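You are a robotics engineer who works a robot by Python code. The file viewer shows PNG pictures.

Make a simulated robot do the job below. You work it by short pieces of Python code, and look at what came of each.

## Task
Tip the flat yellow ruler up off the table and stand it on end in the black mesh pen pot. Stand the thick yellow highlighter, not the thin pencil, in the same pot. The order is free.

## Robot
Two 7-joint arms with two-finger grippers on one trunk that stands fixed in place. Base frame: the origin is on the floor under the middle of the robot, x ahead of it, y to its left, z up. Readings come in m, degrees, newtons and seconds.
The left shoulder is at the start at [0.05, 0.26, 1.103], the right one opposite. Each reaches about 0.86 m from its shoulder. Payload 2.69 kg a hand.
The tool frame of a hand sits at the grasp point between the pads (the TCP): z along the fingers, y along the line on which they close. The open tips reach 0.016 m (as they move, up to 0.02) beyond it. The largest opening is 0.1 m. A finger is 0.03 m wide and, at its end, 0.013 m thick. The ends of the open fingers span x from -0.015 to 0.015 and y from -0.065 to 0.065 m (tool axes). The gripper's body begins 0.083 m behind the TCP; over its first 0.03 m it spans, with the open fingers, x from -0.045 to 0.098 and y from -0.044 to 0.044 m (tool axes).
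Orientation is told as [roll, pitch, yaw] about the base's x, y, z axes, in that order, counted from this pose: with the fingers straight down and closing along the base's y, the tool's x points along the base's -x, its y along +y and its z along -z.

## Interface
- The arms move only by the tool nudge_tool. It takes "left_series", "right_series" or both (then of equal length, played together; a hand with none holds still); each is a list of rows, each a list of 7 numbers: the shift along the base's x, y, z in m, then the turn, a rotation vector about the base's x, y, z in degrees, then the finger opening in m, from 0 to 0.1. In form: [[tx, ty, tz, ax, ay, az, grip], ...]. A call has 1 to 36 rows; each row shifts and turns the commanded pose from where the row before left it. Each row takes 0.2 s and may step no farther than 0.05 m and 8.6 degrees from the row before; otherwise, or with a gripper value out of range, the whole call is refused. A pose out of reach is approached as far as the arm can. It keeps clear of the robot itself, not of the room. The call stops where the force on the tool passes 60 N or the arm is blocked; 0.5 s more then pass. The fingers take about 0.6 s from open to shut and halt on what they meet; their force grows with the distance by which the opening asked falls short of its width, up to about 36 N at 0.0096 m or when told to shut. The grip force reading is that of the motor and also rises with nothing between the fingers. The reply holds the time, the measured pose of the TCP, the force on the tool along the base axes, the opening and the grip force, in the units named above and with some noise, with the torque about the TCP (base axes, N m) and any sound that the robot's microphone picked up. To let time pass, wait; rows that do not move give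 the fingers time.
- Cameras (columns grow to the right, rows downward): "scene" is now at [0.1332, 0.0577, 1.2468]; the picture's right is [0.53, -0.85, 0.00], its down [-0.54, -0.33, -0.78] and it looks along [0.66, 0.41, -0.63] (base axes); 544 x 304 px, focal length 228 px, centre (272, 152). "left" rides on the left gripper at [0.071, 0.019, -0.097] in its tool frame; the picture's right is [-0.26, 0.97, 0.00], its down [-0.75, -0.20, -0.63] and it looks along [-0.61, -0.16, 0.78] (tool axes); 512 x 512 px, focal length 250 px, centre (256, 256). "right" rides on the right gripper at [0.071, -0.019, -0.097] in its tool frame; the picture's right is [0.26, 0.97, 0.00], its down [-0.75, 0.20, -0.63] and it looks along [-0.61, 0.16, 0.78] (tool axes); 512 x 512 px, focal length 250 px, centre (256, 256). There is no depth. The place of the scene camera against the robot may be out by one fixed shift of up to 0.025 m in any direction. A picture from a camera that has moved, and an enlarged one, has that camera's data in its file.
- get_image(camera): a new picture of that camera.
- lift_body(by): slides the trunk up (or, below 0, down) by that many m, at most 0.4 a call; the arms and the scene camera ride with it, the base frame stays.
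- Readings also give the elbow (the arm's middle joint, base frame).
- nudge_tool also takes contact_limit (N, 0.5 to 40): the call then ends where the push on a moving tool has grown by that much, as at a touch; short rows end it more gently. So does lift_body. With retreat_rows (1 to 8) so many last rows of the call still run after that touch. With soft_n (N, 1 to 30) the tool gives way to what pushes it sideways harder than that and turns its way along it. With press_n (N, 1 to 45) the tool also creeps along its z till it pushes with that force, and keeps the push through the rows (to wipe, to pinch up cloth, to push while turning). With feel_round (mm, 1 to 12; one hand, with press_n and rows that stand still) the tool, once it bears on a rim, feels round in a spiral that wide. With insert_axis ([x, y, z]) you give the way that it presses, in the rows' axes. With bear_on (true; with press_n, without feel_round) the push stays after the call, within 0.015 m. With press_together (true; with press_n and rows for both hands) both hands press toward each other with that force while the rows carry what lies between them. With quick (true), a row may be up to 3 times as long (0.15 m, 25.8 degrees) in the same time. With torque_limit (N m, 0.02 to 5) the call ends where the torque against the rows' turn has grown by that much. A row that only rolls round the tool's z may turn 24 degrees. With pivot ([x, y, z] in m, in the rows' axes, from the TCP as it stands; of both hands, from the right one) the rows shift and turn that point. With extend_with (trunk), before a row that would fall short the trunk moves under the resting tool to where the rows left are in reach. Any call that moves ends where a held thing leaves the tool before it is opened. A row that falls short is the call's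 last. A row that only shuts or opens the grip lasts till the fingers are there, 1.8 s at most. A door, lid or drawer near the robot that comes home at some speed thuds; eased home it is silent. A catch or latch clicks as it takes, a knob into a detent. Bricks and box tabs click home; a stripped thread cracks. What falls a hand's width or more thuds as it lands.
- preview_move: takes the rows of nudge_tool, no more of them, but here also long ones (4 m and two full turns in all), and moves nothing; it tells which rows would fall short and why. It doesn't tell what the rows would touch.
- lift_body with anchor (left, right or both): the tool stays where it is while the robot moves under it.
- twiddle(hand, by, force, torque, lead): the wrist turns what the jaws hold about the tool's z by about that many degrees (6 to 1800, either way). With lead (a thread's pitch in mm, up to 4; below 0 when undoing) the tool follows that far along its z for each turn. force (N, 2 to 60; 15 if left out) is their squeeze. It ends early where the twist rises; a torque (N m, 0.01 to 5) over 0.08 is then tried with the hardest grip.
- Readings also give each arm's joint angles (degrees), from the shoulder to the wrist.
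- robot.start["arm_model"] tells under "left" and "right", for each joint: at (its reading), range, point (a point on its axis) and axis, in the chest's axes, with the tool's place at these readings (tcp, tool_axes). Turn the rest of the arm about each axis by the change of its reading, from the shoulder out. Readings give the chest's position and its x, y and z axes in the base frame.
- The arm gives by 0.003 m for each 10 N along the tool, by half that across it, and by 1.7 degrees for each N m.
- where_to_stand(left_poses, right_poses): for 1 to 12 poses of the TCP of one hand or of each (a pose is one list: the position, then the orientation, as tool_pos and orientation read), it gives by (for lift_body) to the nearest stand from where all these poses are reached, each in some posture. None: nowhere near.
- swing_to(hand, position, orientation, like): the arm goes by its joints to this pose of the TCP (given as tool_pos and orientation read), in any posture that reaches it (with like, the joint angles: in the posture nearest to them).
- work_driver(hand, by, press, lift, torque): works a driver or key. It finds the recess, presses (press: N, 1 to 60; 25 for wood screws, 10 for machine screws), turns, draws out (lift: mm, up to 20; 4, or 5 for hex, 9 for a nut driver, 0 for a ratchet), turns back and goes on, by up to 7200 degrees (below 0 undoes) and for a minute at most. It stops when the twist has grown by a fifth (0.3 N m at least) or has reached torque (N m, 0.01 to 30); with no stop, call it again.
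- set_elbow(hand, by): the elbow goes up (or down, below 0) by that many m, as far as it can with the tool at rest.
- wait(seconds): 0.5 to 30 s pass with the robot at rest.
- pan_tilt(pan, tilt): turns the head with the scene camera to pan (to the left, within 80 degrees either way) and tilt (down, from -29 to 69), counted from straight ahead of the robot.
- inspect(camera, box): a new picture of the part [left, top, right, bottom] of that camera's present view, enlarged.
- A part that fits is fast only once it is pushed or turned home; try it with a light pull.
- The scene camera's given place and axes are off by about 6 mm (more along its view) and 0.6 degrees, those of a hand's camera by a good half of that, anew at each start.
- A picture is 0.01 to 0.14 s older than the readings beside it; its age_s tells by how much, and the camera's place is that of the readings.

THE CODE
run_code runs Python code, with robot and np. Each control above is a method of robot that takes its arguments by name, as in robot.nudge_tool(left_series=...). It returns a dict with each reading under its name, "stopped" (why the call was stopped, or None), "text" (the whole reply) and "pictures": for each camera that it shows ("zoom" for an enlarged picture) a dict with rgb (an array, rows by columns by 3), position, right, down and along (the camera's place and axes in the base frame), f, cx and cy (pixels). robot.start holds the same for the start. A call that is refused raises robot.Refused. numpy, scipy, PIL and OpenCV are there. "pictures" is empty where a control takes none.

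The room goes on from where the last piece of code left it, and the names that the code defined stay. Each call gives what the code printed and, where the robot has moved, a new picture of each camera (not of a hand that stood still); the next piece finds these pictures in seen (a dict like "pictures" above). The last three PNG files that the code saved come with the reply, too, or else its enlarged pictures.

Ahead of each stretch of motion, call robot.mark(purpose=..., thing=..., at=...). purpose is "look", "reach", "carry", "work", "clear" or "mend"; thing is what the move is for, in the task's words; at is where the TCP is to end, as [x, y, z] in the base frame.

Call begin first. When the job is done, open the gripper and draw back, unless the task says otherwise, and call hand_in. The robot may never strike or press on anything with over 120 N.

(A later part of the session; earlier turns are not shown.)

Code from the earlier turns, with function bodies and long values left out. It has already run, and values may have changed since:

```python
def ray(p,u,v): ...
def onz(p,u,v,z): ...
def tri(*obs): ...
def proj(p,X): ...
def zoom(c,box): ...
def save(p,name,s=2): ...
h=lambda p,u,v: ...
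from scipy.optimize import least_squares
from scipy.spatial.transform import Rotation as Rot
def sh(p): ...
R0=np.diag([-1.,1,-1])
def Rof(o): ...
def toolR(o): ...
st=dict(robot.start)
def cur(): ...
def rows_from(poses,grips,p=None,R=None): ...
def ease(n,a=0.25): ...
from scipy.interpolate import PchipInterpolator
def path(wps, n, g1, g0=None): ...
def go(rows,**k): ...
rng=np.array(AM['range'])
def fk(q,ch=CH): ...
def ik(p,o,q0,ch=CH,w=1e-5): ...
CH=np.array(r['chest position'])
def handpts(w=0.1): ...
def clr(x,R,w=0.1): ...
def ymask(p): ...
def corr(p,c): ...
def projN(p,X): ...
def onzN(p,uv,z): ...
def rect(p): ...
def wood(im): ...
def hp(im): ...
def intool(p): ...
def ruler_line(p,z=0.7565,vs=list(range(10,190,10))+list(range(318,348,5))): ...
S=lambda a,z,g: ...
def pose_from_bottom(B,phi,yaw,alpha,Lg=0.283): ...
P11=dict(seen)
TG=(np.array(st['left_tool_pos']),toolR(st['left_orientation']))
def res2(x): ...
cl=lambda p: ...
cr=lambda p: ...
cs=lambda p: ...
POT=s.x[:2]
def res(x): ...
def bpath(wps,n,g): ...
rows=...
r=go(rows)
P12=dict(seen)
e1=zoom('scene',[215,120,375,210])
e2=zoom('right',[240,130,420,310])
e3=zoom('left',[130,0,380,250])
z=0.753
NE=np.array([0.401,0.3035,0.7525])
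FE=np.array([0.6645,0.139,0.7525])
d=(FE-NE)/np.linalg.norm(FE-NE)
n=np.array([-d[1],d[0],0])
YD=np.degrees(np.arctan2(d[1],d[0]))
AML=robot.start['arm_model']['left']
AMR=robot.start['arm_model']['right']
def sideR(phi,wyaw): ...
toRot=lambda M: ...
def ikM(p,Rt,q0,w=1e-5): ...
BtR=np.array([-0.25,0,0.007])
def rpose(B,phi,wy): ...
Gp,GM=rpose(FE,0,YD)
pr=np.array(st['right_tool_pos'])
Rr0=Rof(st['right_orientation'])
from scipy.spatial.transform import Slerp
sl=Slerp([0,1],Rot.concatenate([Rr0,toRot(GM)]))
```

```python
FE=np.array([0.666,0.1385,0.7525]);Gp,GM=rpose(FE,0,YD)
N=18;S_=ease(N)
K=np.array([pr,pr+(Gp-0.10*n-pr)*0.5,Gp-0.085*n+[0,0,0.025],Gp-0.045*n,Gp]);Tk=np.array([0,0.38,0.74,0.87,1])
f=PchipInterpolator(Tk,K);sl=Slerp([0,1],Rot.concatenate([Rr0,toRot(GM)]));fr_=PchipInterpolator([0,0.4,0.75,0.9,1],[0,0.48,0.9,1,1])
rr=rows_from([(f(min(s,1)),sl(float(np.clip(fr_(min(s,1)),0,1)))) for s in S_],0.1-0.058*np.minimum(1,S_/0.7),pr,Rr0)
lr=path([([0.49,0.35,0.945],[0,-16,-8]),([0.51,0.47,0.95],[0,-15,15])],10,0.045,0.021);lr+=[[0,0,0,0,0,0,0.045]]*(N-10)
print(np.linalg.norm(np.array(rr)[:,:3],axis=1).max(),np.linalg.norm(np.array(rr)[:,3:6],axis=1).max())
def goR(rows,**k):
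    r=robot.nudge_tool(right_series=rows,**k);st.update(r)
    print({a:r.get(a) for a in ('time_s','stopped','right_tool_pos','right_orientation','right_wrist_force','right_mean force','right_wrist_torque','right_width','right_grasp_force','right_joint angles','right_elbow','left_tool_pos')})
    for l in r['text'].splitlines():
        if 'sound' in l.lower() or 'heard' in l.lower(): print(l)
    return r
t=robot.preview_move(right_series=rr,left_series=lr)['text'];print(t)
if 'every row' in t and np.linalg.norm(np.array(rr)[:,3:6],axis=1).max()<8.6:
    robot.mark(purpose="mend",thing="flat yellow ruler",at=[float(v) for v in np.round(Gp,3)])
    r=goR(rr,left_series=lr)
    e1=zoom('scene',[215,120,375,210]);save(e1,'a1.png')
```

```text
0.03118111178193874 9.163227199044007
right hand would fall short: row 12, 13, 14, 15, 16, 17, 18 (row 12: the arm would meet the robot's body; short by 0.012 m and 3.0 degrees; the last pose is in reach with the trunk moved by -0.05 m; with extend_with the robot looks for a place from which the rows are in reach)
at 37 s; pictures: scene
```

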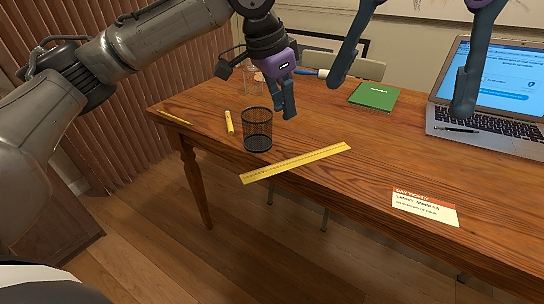

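```python
def approach(N,back,up,fk_,dx=0):
    S_=ease(N)
    K=np.array([pr,pr+(Gp-back*n-pr)*0.5+[dx,0,0],Gp-back*n+[0,0,up],Gp-0.04*n,Gp]);Tk=np.array([0,0.39,0.78,0.89,1])
    f=PchipInterpolator(Tk,K);fr_=PchipInterpolator([0,0.4,0.78,0.92,1],fk_)
    rr=rows_from([(f(min(s,1)),sl(float(np.clip(fr_(min(s,1)),0,1)))) for s in S_],0.1-0.055*np.minimum(1,S_/0.7),pr,Rr0)
    return rr,lr[:10]+[[0,0,0,0,0,0,0.045]]*(N-10)
opts=[(20,0.065,0.02,[0,0.45,0.88,1,1],0),(24,0.065,0.02,[0,0.45,0.88,1,1],0),(22,0.065,0.02,[0,0.4,0.82,0.97,1],0.03),(22,0.065,0.02,[0,0.55,0.95,1,1],0.03),(28,0.07,0.0,[0,0.5,1,1,1],0)]
for o_ in opts:
    rr,l2=approach(*o_);print(o_,np.linalg.norm(np.array(rr)[:,3:6],axis=1).max(),robot.preview_move(right_series=rr,left_series=l2)['text'])
print(robot.where_to_stand(right_poses=[[*map(float,Gp),*map(float,toRot(GM).as_euler('xyz',degrees=True))]])['text'])
```

```text
(20, 0.065, 0.02, [0, 0.45, 0.88, 1, 1], 0) 7.476503110576322 right hand would fall short: row 14, 15, 16, 17 (row 14: the arm would meet the robot's body; short by 0.015 m and 4.0 degrees; the last pose is in reach with the trunk moved by -0.05 m; with extend_with the robot looks for a place from which the rows are in reach)
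(24, 0.065, 0.02, [0, 0.45, 0.88, 1, 1], 0) 6.232977479134059 right hand would fall short: row 17, 18, 19, 20, 21 (row 17: the arm would meet the robot's body; short by 0.016 m and 5.0 degrees; the last pose is in reach with the trunk moved by -0.05 m; with extend_with the robot looks for a place from which the rows are in reach)
(22, 0.065, 0.02, [0, 0.4, 0.82, 0.97, 1], 0.03) 6.9715035024675895 right hand would fall short: row 16, 17, 18, 19, 20, 21 (row 16: the arm would meet the robot's body; short by 0.012 m and 4.0 degrees; the last pose is in reach with the trunk moved by -0.05 m; with extend_with the robot looks for a place from which the rows are in reach)
(22, 0.065, 0.02, [0, 0.55, 0.95, 1, 1], 0.03) 8.023983651132347 right hand would fall short: row 14, 15, 16, 17, 18, 19, 20, 21 (row 14: the arm would meet the robot's body; short by 0.004 m and 1.0 degrees; the last pose is in reach with the trunk moved by -0.05 m; with extend_with the robot looks for a place from which the rows are in reach)
(28, 0.07, 0.0, [0, 0.5, 1, 1, 1], 0) 7.852989126281937 right hand would fall short: row 17, 18, 19, 20, 22, 23, 24, 25, 26, 27 (row 17: the arm would meet the robot's body; short by 0.013 m and 4.0 degrees; the last pose is in reach with the trunk moved by -0.05 m; with extend_with the robot looks for a place from which the rows are in reach)
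by: None
at 37 s; pictures: scene
```

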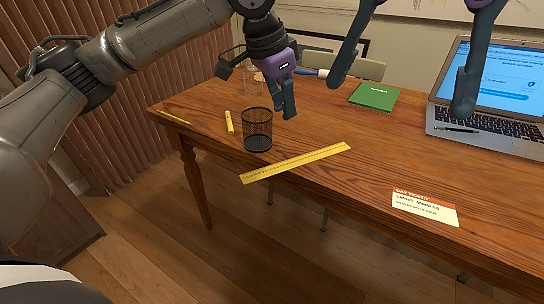

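```python
def setup(gam,Lg=0.255):
    global Gp,GM,sl,BtR,Mrel
    M0=sideR(0,YD);GM=Rot.from_euler('z',gam,degrees=True).as_matrix()@M0;Mrel=M0.T@GM
    Gp=FE-Lg*d-0.007*GM[:,2];BtR=GM.T@(FE-Gp);sl=Slerp([0,1],Rot.concatenate([Rr0,toRot(GM)]))
def rpose(B,phi,wy):
    M=sideR(phi,wy)@Mrel;return np.array(B)-M@BtR,M
def approach(N,back,up,fk_,dx=0):
    S_=ease(N);zz=GM[:,2]
    K=np.array([pr,pr+(Gp-back*zz-pr)*0.5+[dx,0,0],Gp-back*zz+[0,0,up],Gp-0.04*zz,Gp]);Tk=np.array([0,0.39,0.78,0.89,1])
    f=PchipInterpolator(Tk,K);fr_=PchipInterpolator([0,0.4,0.78,0.92,1],fk_)
    rr=rows_from([(f(min(s,1)),sl(float(np.clip(fr_(min(s,1)),0,1)))) for s in S_],0.1-0.055*np.minimum(1,S_/0.7),pr,Rr0)
    return rr,lr[:10]+[[0,0,0,0,0,0,0.045]]*(N-10)
for gam in (-20,-10,8,14,20):
    setup(gam);rr,l2=approach(20,0.07,0.02,[0,0.45,0.88,1,1])
    WY=-40;w=np.array([np.cos(np.radians(WY)),np.sin(np.radians(WY))])
    seq=[rpose(FE,8,YD),rpose(FE,16,YD),rpose(FE,25,YD),rpose(FE,38,YD),rpose(FE+[0,0,.005],50,YD),rpose([0.63,0.19,0.83],75,WY),rpose([0.58,0.28,0.872],95,WY),rpose([*(POT+0.01*w),0.872],108,WY),rpose([*(POT-0.024*w),0.76],112,WY),rpose([*(POT-0.033*w),0.755],125,WY)]
    r2=rows_from([(a,toRot(b)) for a,b in seq],[0.0]*len(seq),Gp,toRot(GM))
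    print(gam,np.round(Gp,3),np.linalg.norm(np.array(rr)[:,3:6],axis=1).max(),robot.preview_move(right_series=rr+r2,left_series=l2+[[0,0,0,0,0,0,0.045]]*len(r2))['text'])
```

```text
-20 [0.444 0.269 0.752] 8.007987534848208 right hand would fall short: row 13, 14, 15, 16, 17, 18, 19, 20, 21, 22, 23, 24, 25 (row 13: joint 5 at its end (1 is at the shoulder); short by 0.026 m and 8.0 degrees; another posture of the arm reaches the last pose; with extend_with the robot looks for a place from which the rows are in reach)
-10 [0.445 0.268 0.752] 7.715289298687301 right hand would fall short: row 12, 13, 14, 15, 16, 17, 18, 19, 20, 21, 22, 23, 24, 25 (row 12: joint 5 at its end (1 is at the shoulder); short by 0.008 m and 2.0 degrees; another posture of the arm reaches the last pose; with extend_with the robot looks for a place from which the rows are in reach)
8 [0.447 0.267 0.752] 7.328115213578362 right hand would fall short: row 19, 20, 21, 28, 29, 30 (row 19: the arm would meet the robot's body; short by 0.007 m and 0.0 degrees; another posture of the arm reaches the last pose; with extend_with the robot looks for a place from which the rows are in reach)
14 [0.448 0.267 0.752] 7.243368947707028 right hand would fall short: row 26, 27, 28, 29, 30 (row 26: the arm would meet the robot's body; short by 0.011 m and 2.0 degrees; another posture of the arm reaches the last pose; with extend_with the robot looks for a place from which the rows are in reach)
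20 [0.448 0.267 0.752] 7.18233926238331 every row is in reach
at 37 s; pictures: scene
```

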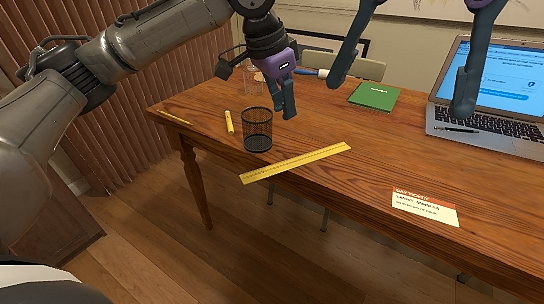

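```python
ps=cs(P11['scene'])
for (u,v) in ((170,172),(265,198),(296,252),(257,303),(222,228),(150,205)):
    o,dd=ray(ps,200+u/6.8*1.0,120+v/6.76);ot=TG[1].T@(o-TG[0]);dt=TG[1].T@dd
    print((u,v),[np.round(ot+dt*(y-ot[1])/dt[1],3) for y in (-0.015,0.015)])
for gam,Lg_,WY in ((14,0.262,-25),(14,0.262,-32),(17,0.262,-32),(17,0.262,-40),(20,0.265,-32),(20,0.265,-40),(20,0.265,-50),(23,0.27,-40)):
    setup(gam,Lg_);rr,l2=approach(20,0.07,0.02,[0,0.45,0.88,1,1])
    w=np.array([np.cos(np.radians(WY)),np.sin(np.radians(WY))])
    seq=[rpose(FE,8,YD),rpose(FE,16,YD),rpose(FE,25,YD),rpose(FE,38,YD),rpose(FE+[0,0,.005],50,YD),rpose([0.63,0.19,0.83],75,WY),rpose([0.58,0.28,0.872],95,WY),rpose([*(POT+0.01*w),0.872],108,WY),rpose([*(POT-0.024*w),0.76],112,WY),rpose([*(POT-0.033*w),0.755],125,WY)]
    r2=rows_from([(a,toRot(b)) for a,b in seq],[0.0]*len(seq),Gp,toRot(GM))
    print(gam,WY,np.round(Gp,3),robot.preview_move(right_series=rr+r2,left_series=l2+[[0,0,0,0,0,0,0.045]]*len(r2))['text'])
```

```text
(170, 172) [array([-0.061, -0.015, -0.134]), array([-0.046,  0.015, -0.115])]
(265, 198) [array([-0.061, -0.015, -0.102]), array([-0.046,  0.015, -0.081])]
(296, 252) [array([-0.046, -0.015, -0.083]), array([-0.03 ,  0.015, -0.059])]
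(257, 303) [array([-0.026, -0.015, -0.085]), array([-0.008,  0.015, -0.062])]
(222, 228) [array([-0.048, -0.015, -0.11 ]), array([-0.032,  0.015, -0.089])]
(150, 205) [array([-0.05 , -0.015, -0.134]), array([-0.034,  0.015, -0.116])]
14 -25 [0.442 0.271 0.752] every row is in reach
14 -32 [0.442 0.271 0.752] right hand would fall short: row 29, 30 (row 29: joint 2, 5 at its end (1 is at the shoulder); short by 0.09 m and 4.0 degrees; another posture of the arm reaches the last pose; with extend_with the robot looks for a place from which the rows are in reach)
17 -32 [0.442 0.27  0.752] every row is in reach
17 -40 [0.442 0.27  0.752] every row is in reach
20 -32 [0.44  0.272 0.752] every row is in reach
20 -40 [0.44  0.272 0.752] every row is in reach
20 -50 [0.44  0.272 0.752] every row is in reach
23 -40 [0.436 0.275 0.752] every row is in reach
at 37 s; pictures: scene
```

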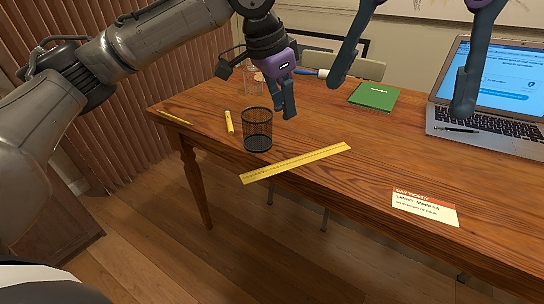

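```python
setup(20,0.265);rr,l2=approach(20,0.07,0.02,[0,0.45,0.88,1,1])
robot.mark(purpose="mend",thing="flat yellow ruler",at=[float(v) for v in np.round(Gp,3)])
r=goR(rr,left_series=l2)
e1=zoom('scene',[215,130,395,231]);save(e1,'a1.png')
e2=zoom('right',[120,120,400,400]);save(e2,'a2.png')
print(np.round(toolR(st['right_orientation']),3),np.round(GM,3))
```

```text
{'time_s': 41.0, 'stopped': None, 'right_tool_pos': [0.4406, 0.2723, 0.7534], 'right_orientation': [90.1, 0.1, -11.9], 'right_wrist_force': [0.5, 0.0, -0.5], 'right_mean force': None, 'right_wrist_torque': [-0.03, 0.02, 0.03], 'right_width': 0.0447, 'right_grasp_force': 0.1, 'right_joint angles': [51.8, -1.4, -86.7, 74.1, -141.5, -6.7, -76.4], 'right_elbow': [0.311, -0.233, 0.8014], 'left_tool_pos': [0.5115, 0.4713, 0.9498]}
[[-0.979  0.001  0.206]
 [ 0.206 -0.002  0.979]
 [ 0.002  1.     0.002]] [[-0.978  0.     0.208]
 [ 0.208  0.     0.978]
 [ 0.     1.     0.   ]]
at 41 s; pictures: scene, right, left, a1.png, a2.png
```

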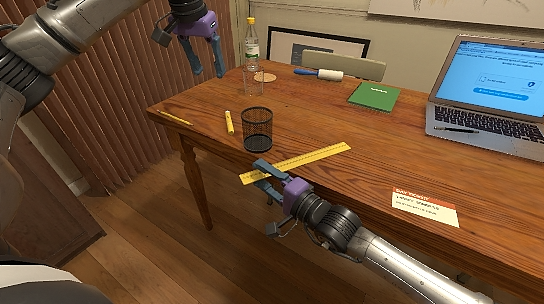

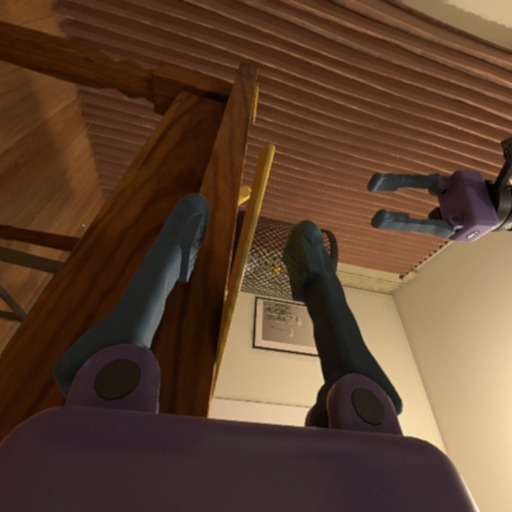

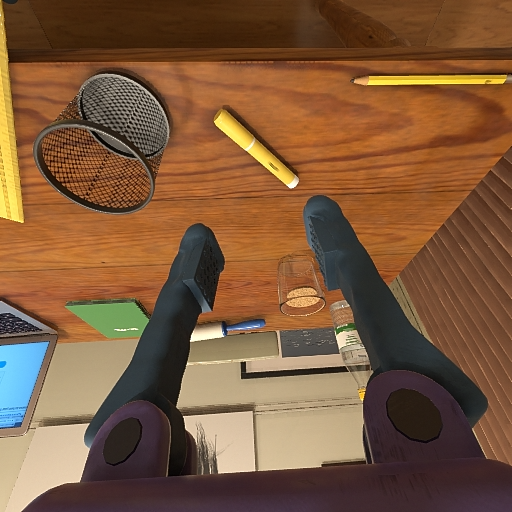

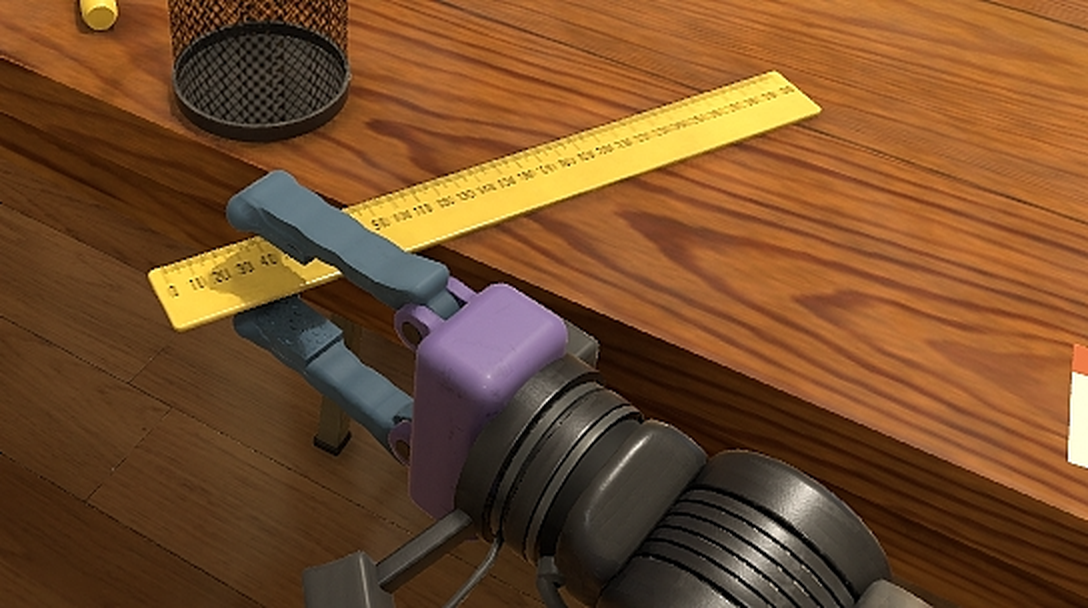

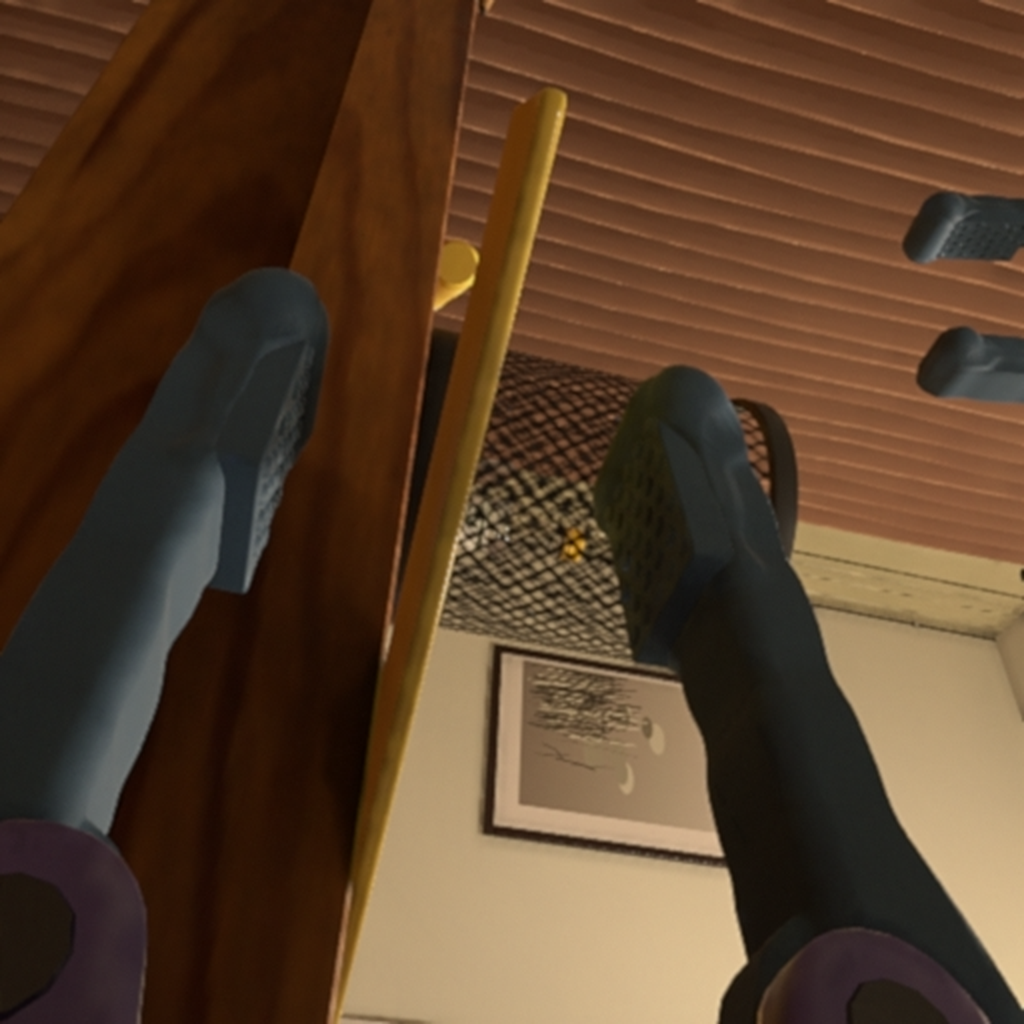

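```python
P13=dict(seen)
r=goR([[0,0,0,0,0,0,0.0]]*2)
e1=zoom('scene',[215,130,395,231]);save(e1,'a1.png')
e2=zoom('right',[120,120,400,400]);save(e2,'a2.png')
def curR(): return np.array(st['right_tool_pos']),Rof(st['right_orientation'])
def rpath(start,wps,n,g=0.0,a=0.18):
    W=np.array([[*B,phi,y] for B,phi,y in [start]+wps],float)
    Tp=np.array([rpose(w[:3],w[3],w[4])[0] for w in W])
    L=np.maximum(np.maximum(np.linalg.norm(np.diff(Tp,axis=0),axis=1),np.linalg.norm(np.diff(W[:,:3],axis=0),axis=1))/0.05,np.linalg.norm(np.diff(W[:,3:],axis=0),axis=1)/8.6)
    Xs=PchipInterpolator(np.r_[0,np.cumsum(L)]/L.sum(),W)(np.clip(ease(n,a),0,1))
    ps=[rpose(x[:3],x[3],x[4]) for x in Xs];p0,M0=rpose(*start)
    return rows_from([(p,toRot(M)) for p,M in ps],[g]*n,p0,toRot(M0)),Xs,np.array([p for p,M in ps])
for WY in (-30,-40):
    w=np.array([np.cos(np.radians(WY)),np.sin(np.radians(WY))])
    ENT=([*(POT+0.012*w),0.872],108,WY)
    rows,Xs,Tp=rpath((FE,0,YD),[(FE+[0,0,0.004],15,YD),(FE+[0,0,0.010],42,YD),([0.632,0.195,0.835],74,(YD+WY)/2),([0.582,0.285,0.872],96,WY),ENT],26)
    r2,_,_=rpath(ENT,[([*(POT-0.024*w),0.76],114,WY),([*(POT-0.033*w),0.755],125,WY)],8)
    print(WY,np.linalg.norm(np.array(rows)[:,:3],axis=1).max(),np.linalg.norm(np.array(rows)[:,3:6],axis=1).max(),robot.preview_move(right_series=rows+r2)['text'])
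```

```text
{'time_s': 41.9, 'stopped': None, 'right_tool_pos': [0.442, 0.2735, 0.7538], 'right_orientation': [90.1, 0.2, -11.9], 'right_wrist_force': [-0.1, 0.3, 0.4], 'right_mean force': [-0.04, 0.17, 0.06], 'right_wrist_torque': [-0.01, 0.03, 0.03], 'right_width': 0.0029, 'right_grasp_force': 33.0, 'right_joint angles': [51.8, -1.4, -86.6, 74.2, -141.5, -6.5, -76.4], 'right_elbow': [0.311, -0.233, 0.8014], 'left_tool_pos': [0.5115, 0.4713, 0.9498]}
-30 0.028559728426609615 5.065126483949587 every row is in reach
-40 0.02881988096834359 5.135899245776565 every row is in reach
at 42 s; pictures: scene, right, a1.png, a2.png
```

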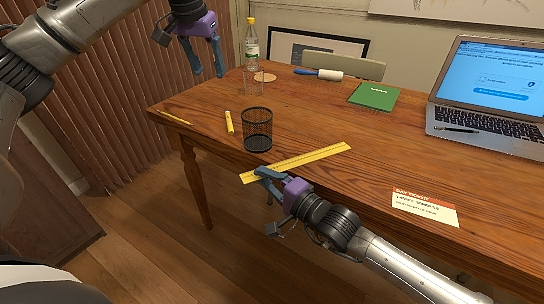

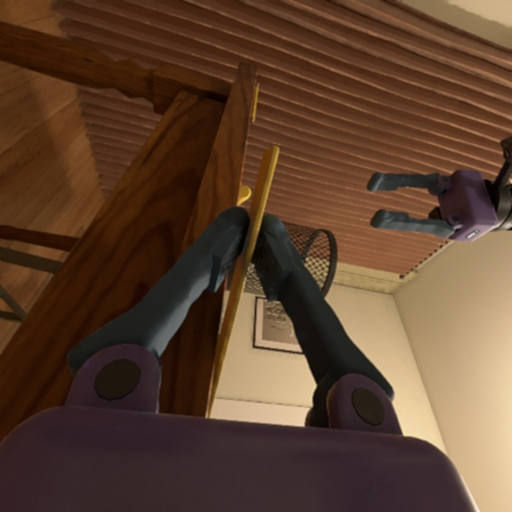

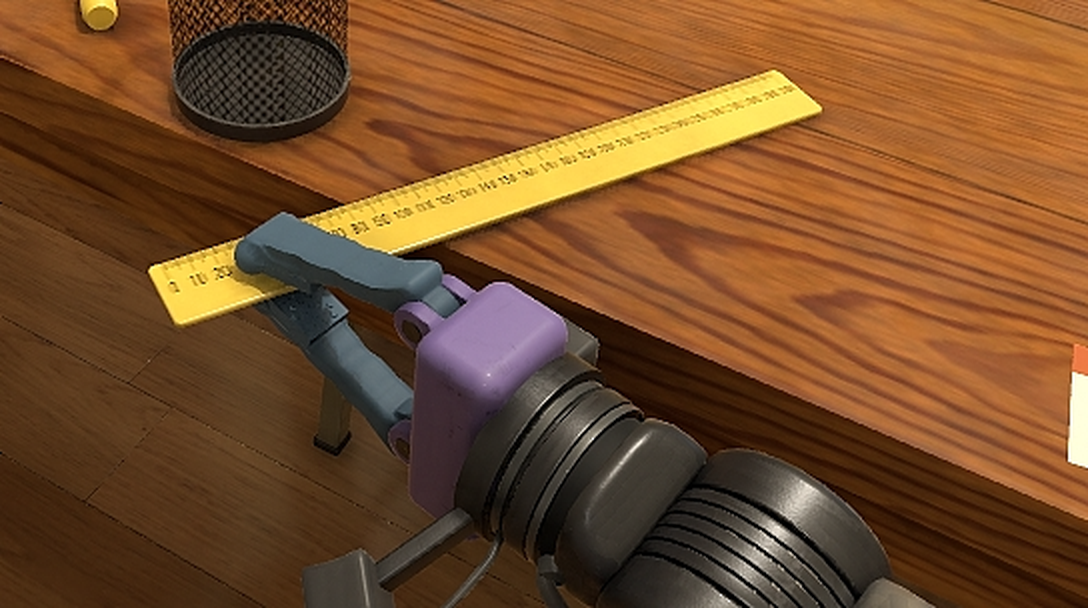

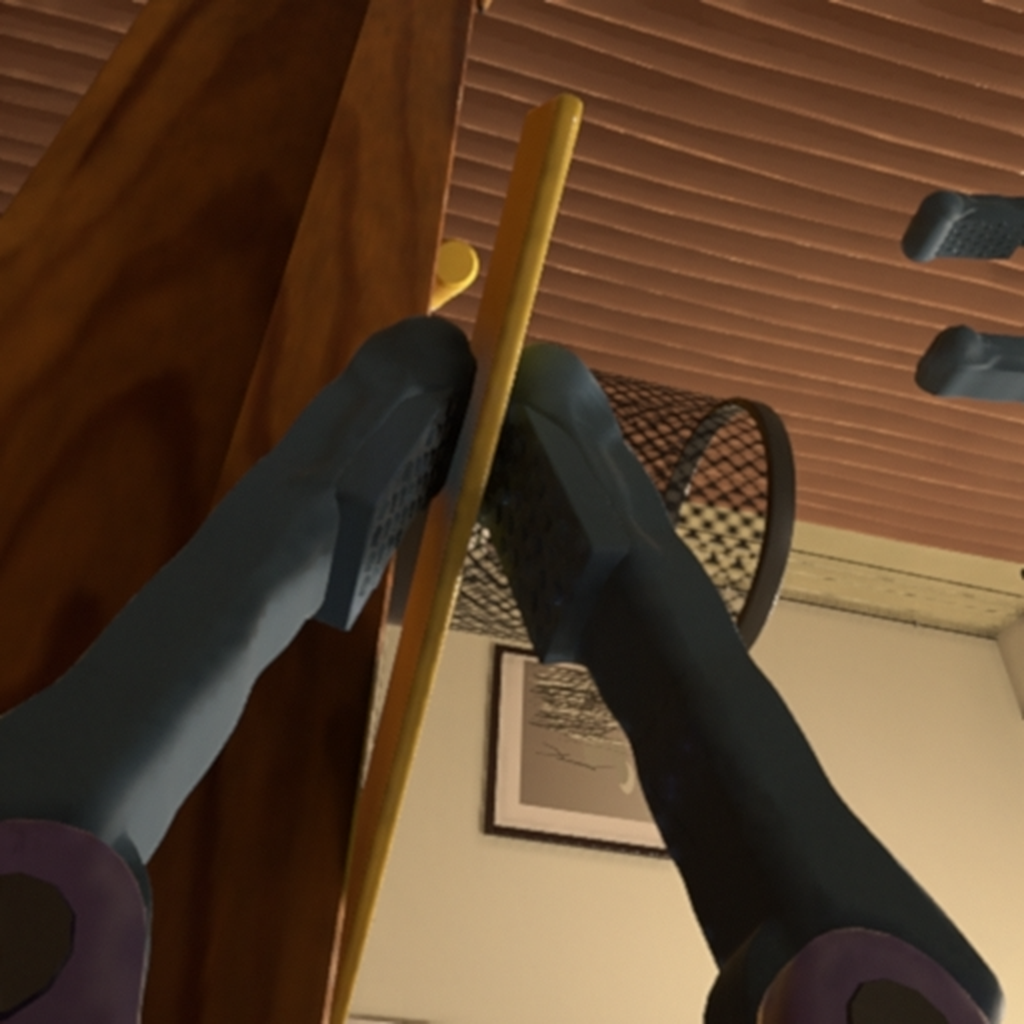

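```python
WY=-30;w=np.array([np.cos(np.radians(WY)),np.sin(np.radians(WY))]);v_=np.array([-w[1],w[0]])
ENT=([*(POT+0.012*w),0.872],108,WY)
rows,Xs,Tp=rpath((FE,0,YD),[(FE+[0,0,0.004],15,YD),(FE+[0,0,0.010],42,YD),([0.632,0.195,0.835],74,(YD+WY)/2),([0.582,0.285,0.872],96,WY),ENT],26)
robot.mark(purpose="carry",thing="flat yellow ruler",at=[float(v) for v in np.round(rpose([*(POT-0.033*w),0.755],125,WY)[0],3)])
r=goR(rows)
e1=zoom('scene',[195,70,355,160]);save(e1,'a1.png')
e2=zoom('left',[0,60,210,270]);save(e2,'a2.png')
```

```text
{'time_s': 48.6, 'stopped': None, 'right_tool_pos': [0.6163, 0.2984, 1.1224], 'right_orientation': [-136.1, 63.5, 100.6], 'right_wrist_force': [-0.1, 1.1, 0.0], 'right_mean force': None, 'right_wrist_torque': [0.0, -0.02, -0.03], 'right_width': 0.0029, 'right_grasp_force': 32.5, 'right_joint angles': [85.6, -19.1, -69.8, 49.6, -43.4, -12.9, -48.5], 'right_elbow': [0.3555, -0.1363, 0.9859], 'left_tool_pos': [0.5115, 0.4713, 0.9498]}
at 49 s; pictures: scene, right, a1.png, a2.png
```

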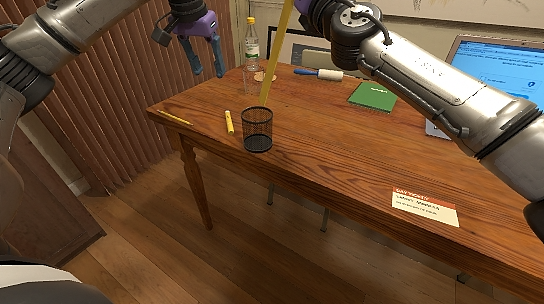

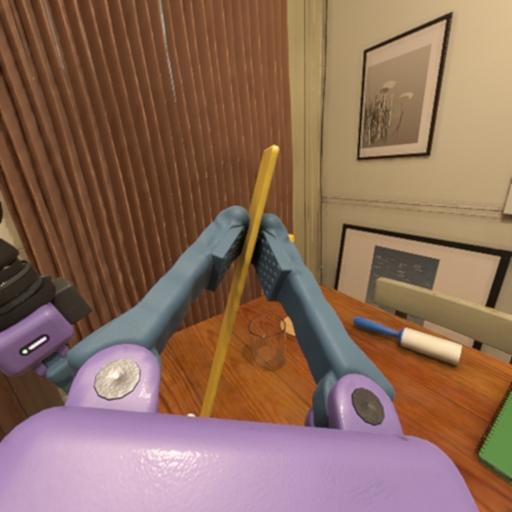

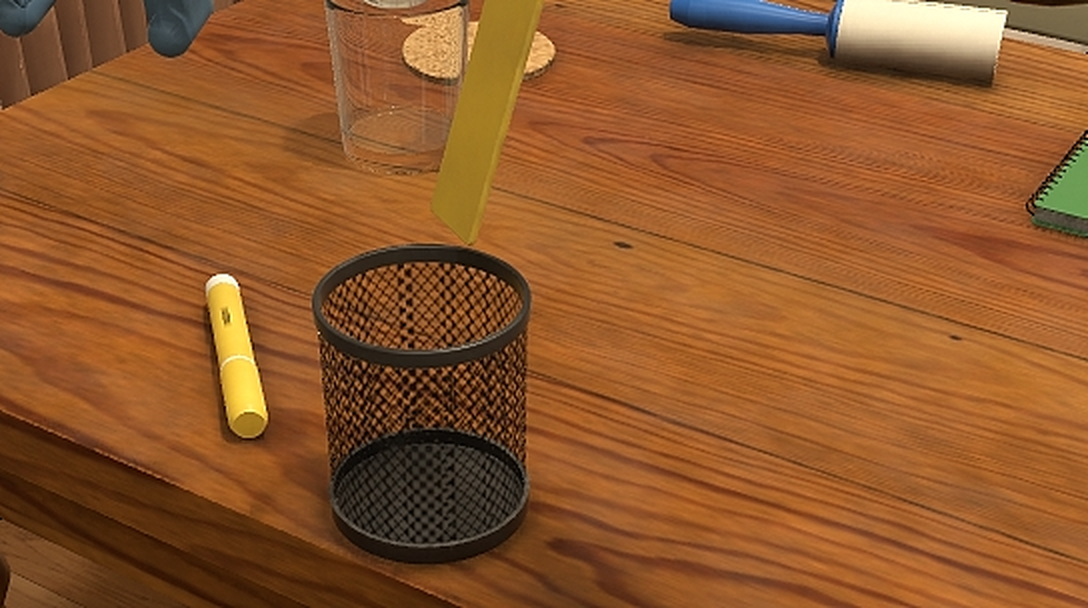

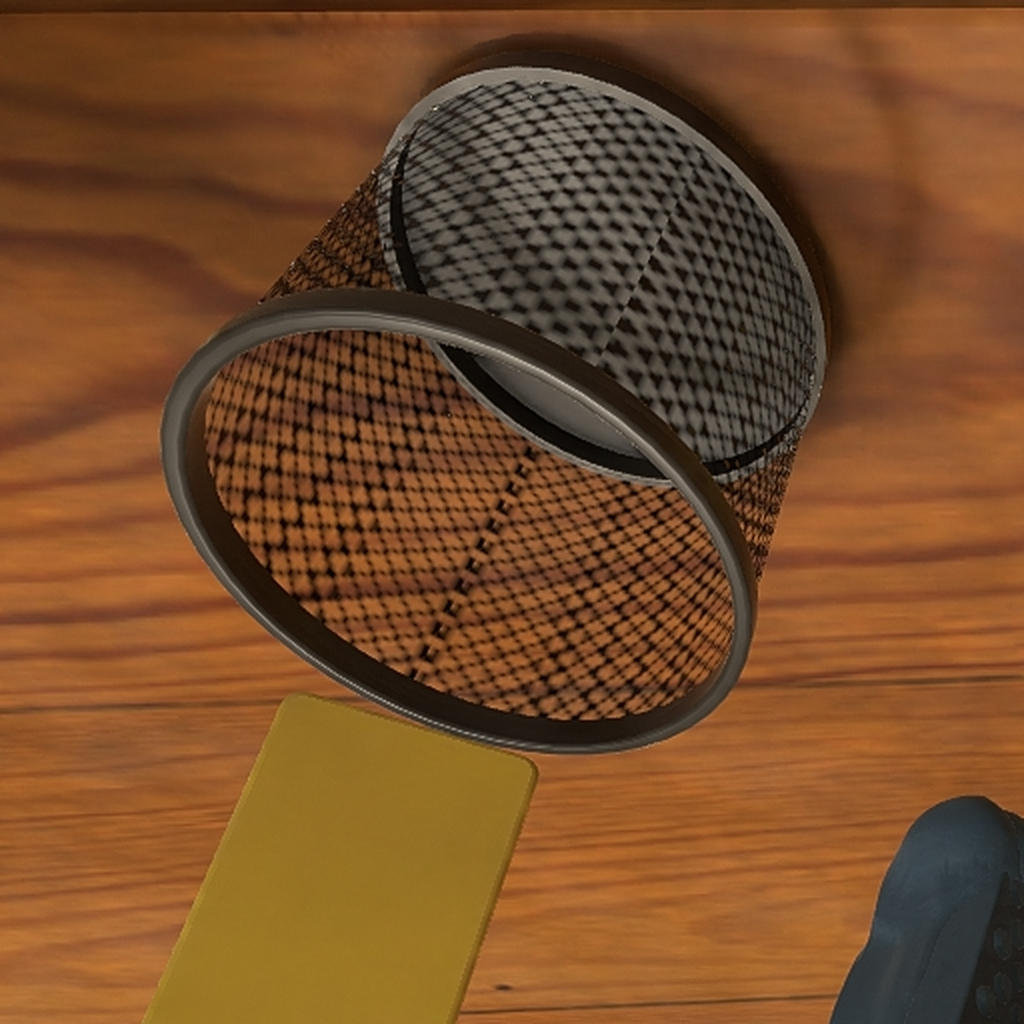

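```python
P14=dict(seen);S14,L14=e1,e2
k1=tri(h(cs(e1),470,247),h(cl(e2),286,691));k2=tri(h(cs(e1),430,209),h(cl(e2),540,762));print(k1,k2,np.linalg.norm(k1[0]-k2[0]))
Bm=(k1[0]+k2[0])/2
pR,RR=curR();Bp=pR+toolR(st['right_orientation'])@BtR;print('meas',Bm,'pred',Bp,'plan',ENT[0])
rL=[(350,318),(230,345),(175,430),(215,550),(330,660),(460,725),(600,746),(700,710),(742,610),(700,490),(600,405),(480,344)]
rS=[(425,246),(340,271),(315,303),(345,340),(425,357),(500,338),(529,298),(500,263)]
def potfit(pl,rL,ps,rS):
    def res(x):
        return [np.linalg.norm(onz(*h(cl(pl),u,v),x[2])[:2]-x[:2])-x[3] for u,v in rL]+[np.linalg.norm(onz(*h(cs(ps),u,v),x[2])[:2]-x[:2])-x[3] for u,v in rS]
    s=least_squares(res,[.54,.35,.85,.04]);print('rim',s.x,np.abs(s.fun).max());return s.x
pf=potfit(e2,rL,e1,rS)
print('u,v,dz',(Bm[:2]-pf[:2])@w,(Bm[:2]-pf[:2])@v_,Bm[2]-pf[2],'width dir',np.degrees(np.arctan2(*(k2[0]-k1[0])[[1,0]])))
print('inner',[round(np.linalg.norm(onz(*h(cl(e2),u,v),pf[2]-0.001)[:2]-pf[:2]),4) for u,v in [(350,331),(480,356),(600,416),(690,497),(733,600),(225,368)]])
```

```text
(array([0.5423, 0.331 , 0.8735]), [0.0002, 0.0002]) (array([0.559 , 0.3602, 0.8733]), [0.0, 0.0]) 0.03363881686385539
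meas [0.55065 0.3456  0.8734 ] pred [0.54877846 0.343936   0.87265529] plan [np.float64(0.5493735100959305), np.float64(0.34507457088209925), 0.872]
rim [0.54122929 0.35198001 0.84596108 0.03993987] 0.0018311487935811915
u,v,dz 0.011348578589552686 -0.0008148968127422186 0.027438915921289775 width dir 60.23399194165787
inner [np.float64(0.0373), np.float64(0.0367), np.float64(0.0369), np.float64(0.0377), np.float64(0.0375), np.float64(0.0383)]
at 49 s; pictures: none, as the robot has not moved
```

```python
PC=POT-0.002*v_
MID=([*(PC-0.0275*w),0.761],122,WY)
rows,_,_=rpath(ENT,[([*(PC-0.005*w),0.815],114,WY),MID],9,a=0.3)
r=goR(rows)
e1=zoom('scene',[195,70,355,160]);save(e1,'a1.png')
e2=zoom('left',[0,60,210,270]);save(e2,'a2.png')
if r['stopped'] is None and np.linalg.norm(r['right_wrist_force'])<2.5:
    END=([*(PC-0.0295*w),0.7535],123,WY)
    rows,_,_=rpath(MID,[END],7,a=0.05)
    r=goR(rows,contact_limit=2)
    e1=zoom('scene',[195,70,355,160]);save(e1,'a1.png')
    e2=zoom('left',[0,60,210,270]);save(e2,'a3.png')
```

```text
{'time_s': 50.6, 'stopped': None, 'right_tool_pos': [0.6315, 0.2883, 0.9841], 'right_orientation': [-118.6, 53.0, 115.5], 'right_wrist_force': [0.6, 0.4, -0.5], 'right_mean force': None, 'right_wrist_torque': [-0.01, -0.02, -0.02], 'right_width': 0.0029, 'right_grasp_force': 32.7, 'right_joint angles': [67.1, -19.9, -65.2, 48.7, -76.4, -14.5, -20.7], 'right_elbow': [0.3356, -0.1334, 0.8946], 'left_tool_pos': [0.5115, 0.4714, 0.9498]}
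{'time_s': 52.3, 'stopped': None, 'right_tool_pos': [0.6315, 0.2878, 0.9755], 'right_orientation': [-117.6, 52.0, 116.3], 'right_wrist_force': [-0.8, 0.9, -0.6], 'right_mean force': None, 'right_wrist_torque': [0.06, 0.04, -0.02], 'right_width': 0.0029, 'right_grasp_force': 32.0, 'right_joint angles': [66.4, -20.0, -65.4, 48.0, -78.8, -14.9, -17.5], 'right_elbow': [0.331, -0.1329, 0.8896], 'left_tool_pos': [0.5114, 0.4714, 0.9498]}
at 52 s; pictures: scene, right, a2.png, a1.png, a3.png
```

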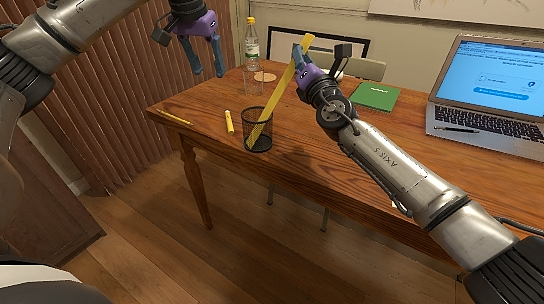

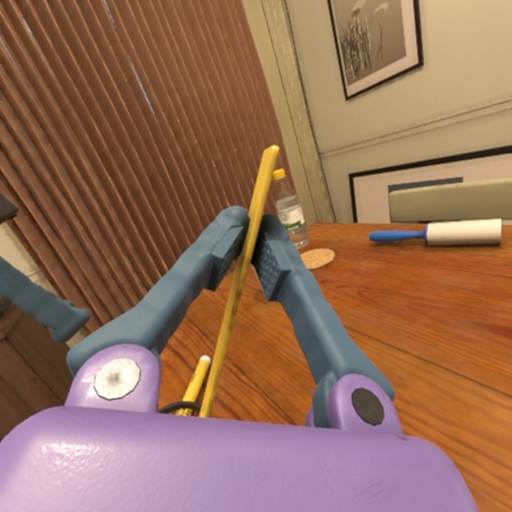

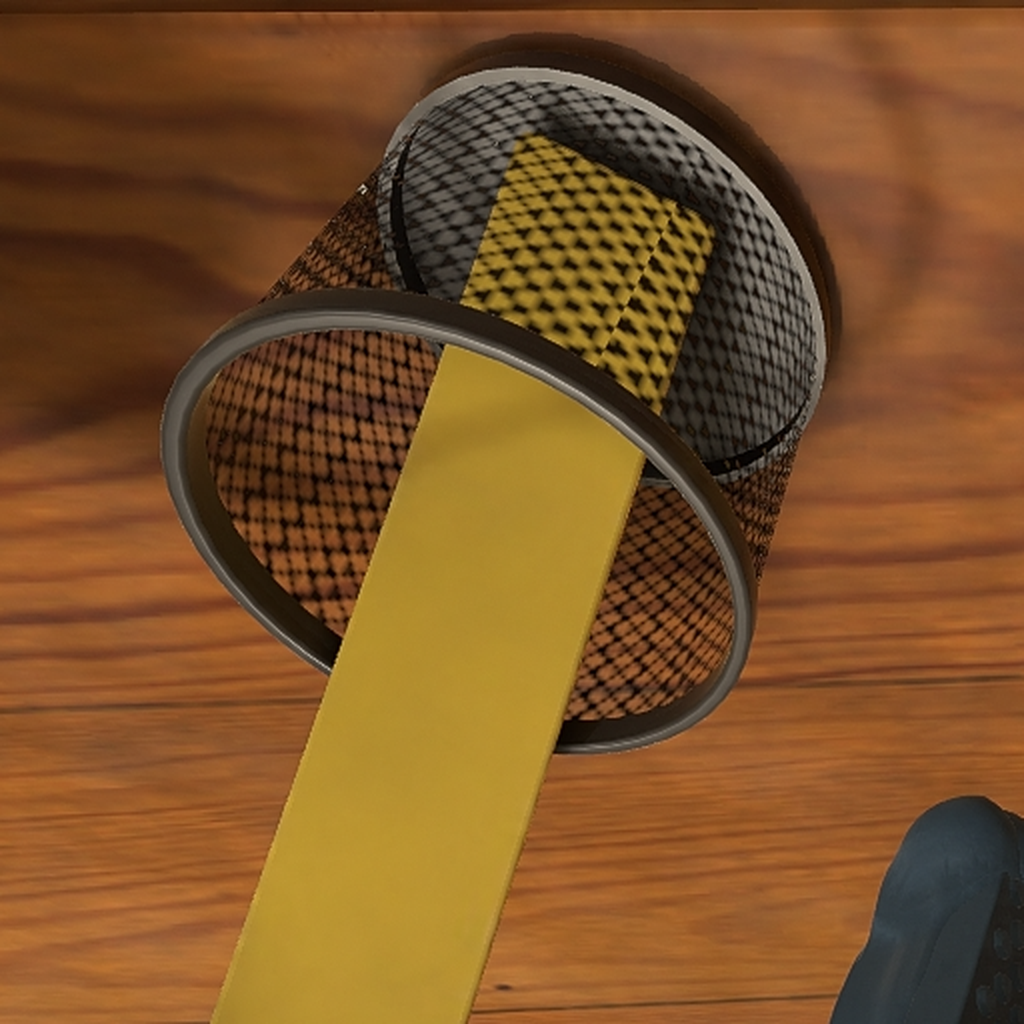

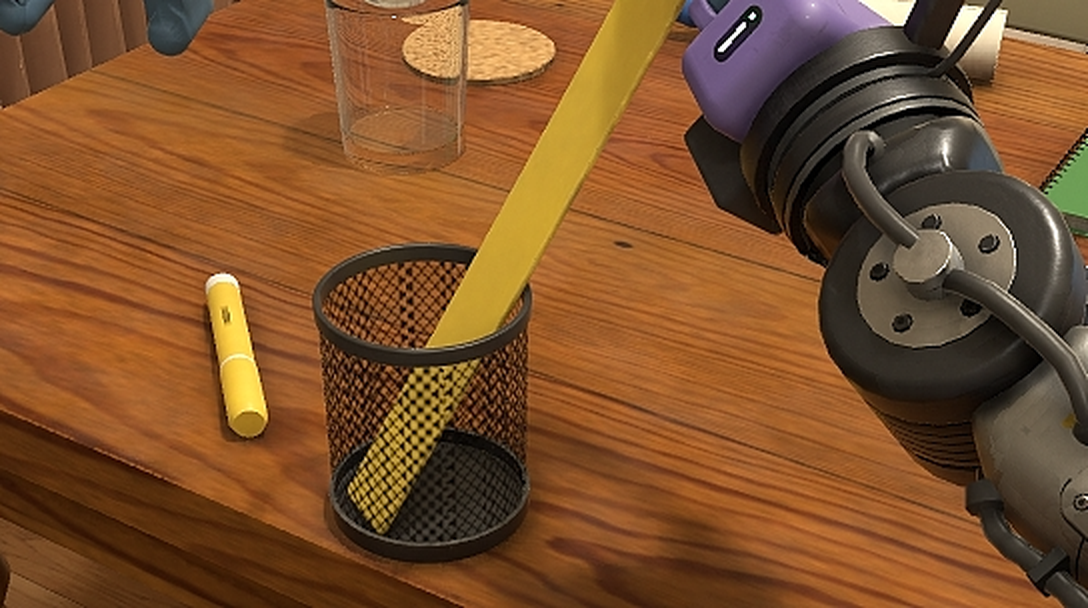

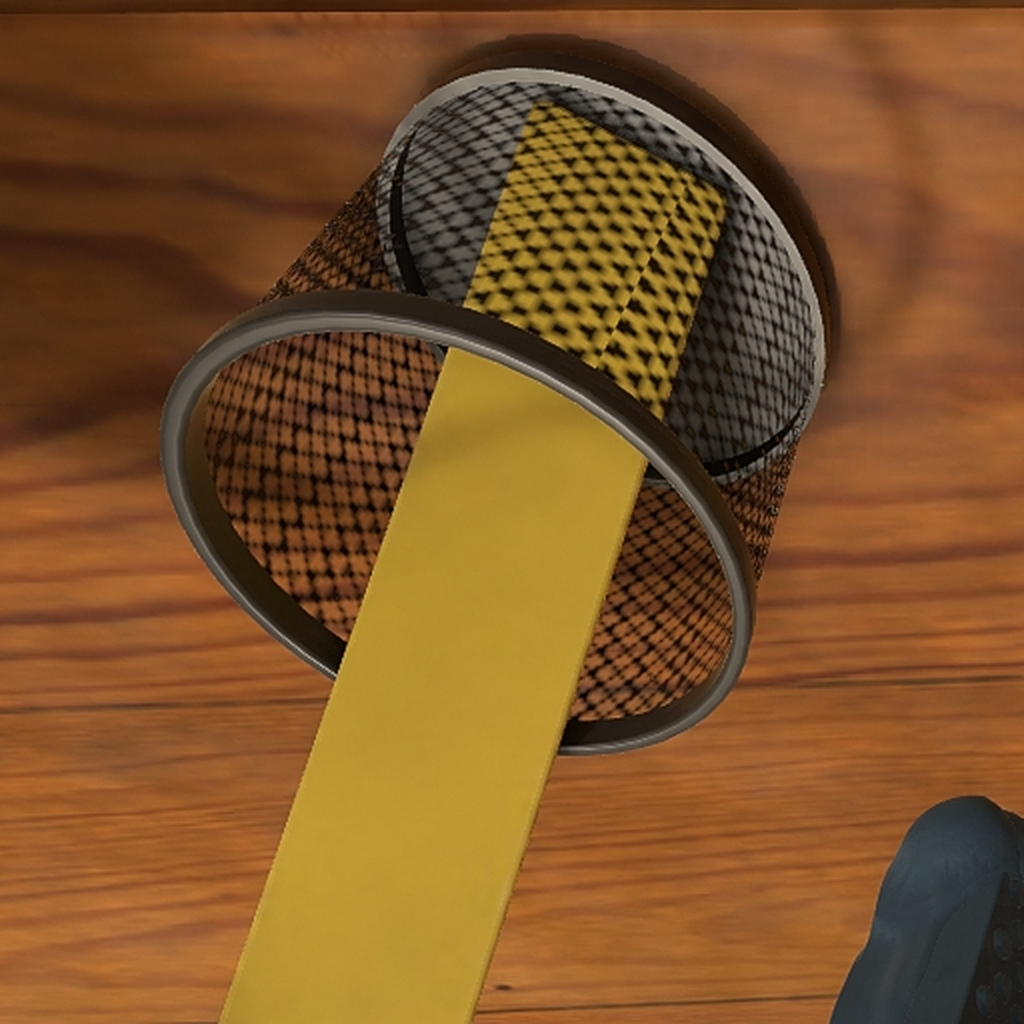

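```python
robot.mark(purpose="clear",thing="flat yellow ruler",at=[0.47,0.05,0.97])
r=goR([[0,0,0,0,0,0,g] for g in (0.013,0.02,0.028,0.04,0.055)])
e1=zoom('scene',[180,25,420,160]);save(e1,'a1.png')
e2=zoom('left',[0,60,210,270]);save(e2,'a3.png')
```

```text
{'time_s': 54.7, 'stopped': None, 'right_tool_pos': [0.6319, 0.2874, 0.9753], 'right_orientation': [-117.6, 52.0, 116.3], 'right_wrist_force': [-0.1, 1.0, 0.0], 'right_mean force': [-0.01, 0.07, 0.05], 'right_wrist_torque': [-0.02, 0.02, 0.02], 'right_width': 0.0548, 'right_grasp_force': 0.1, 'right_joint angles': [66.4, -20.0, -65.3, 48.0, -78.8, -14.9, -17.5], 'right_elbow': [0.331, -0.1329, 0.8896], 'left_tool_pos': [0.5115, 0.4713, 0.9498]}
at 55 s; pictures: scene, right, a1.png, a3.png
```

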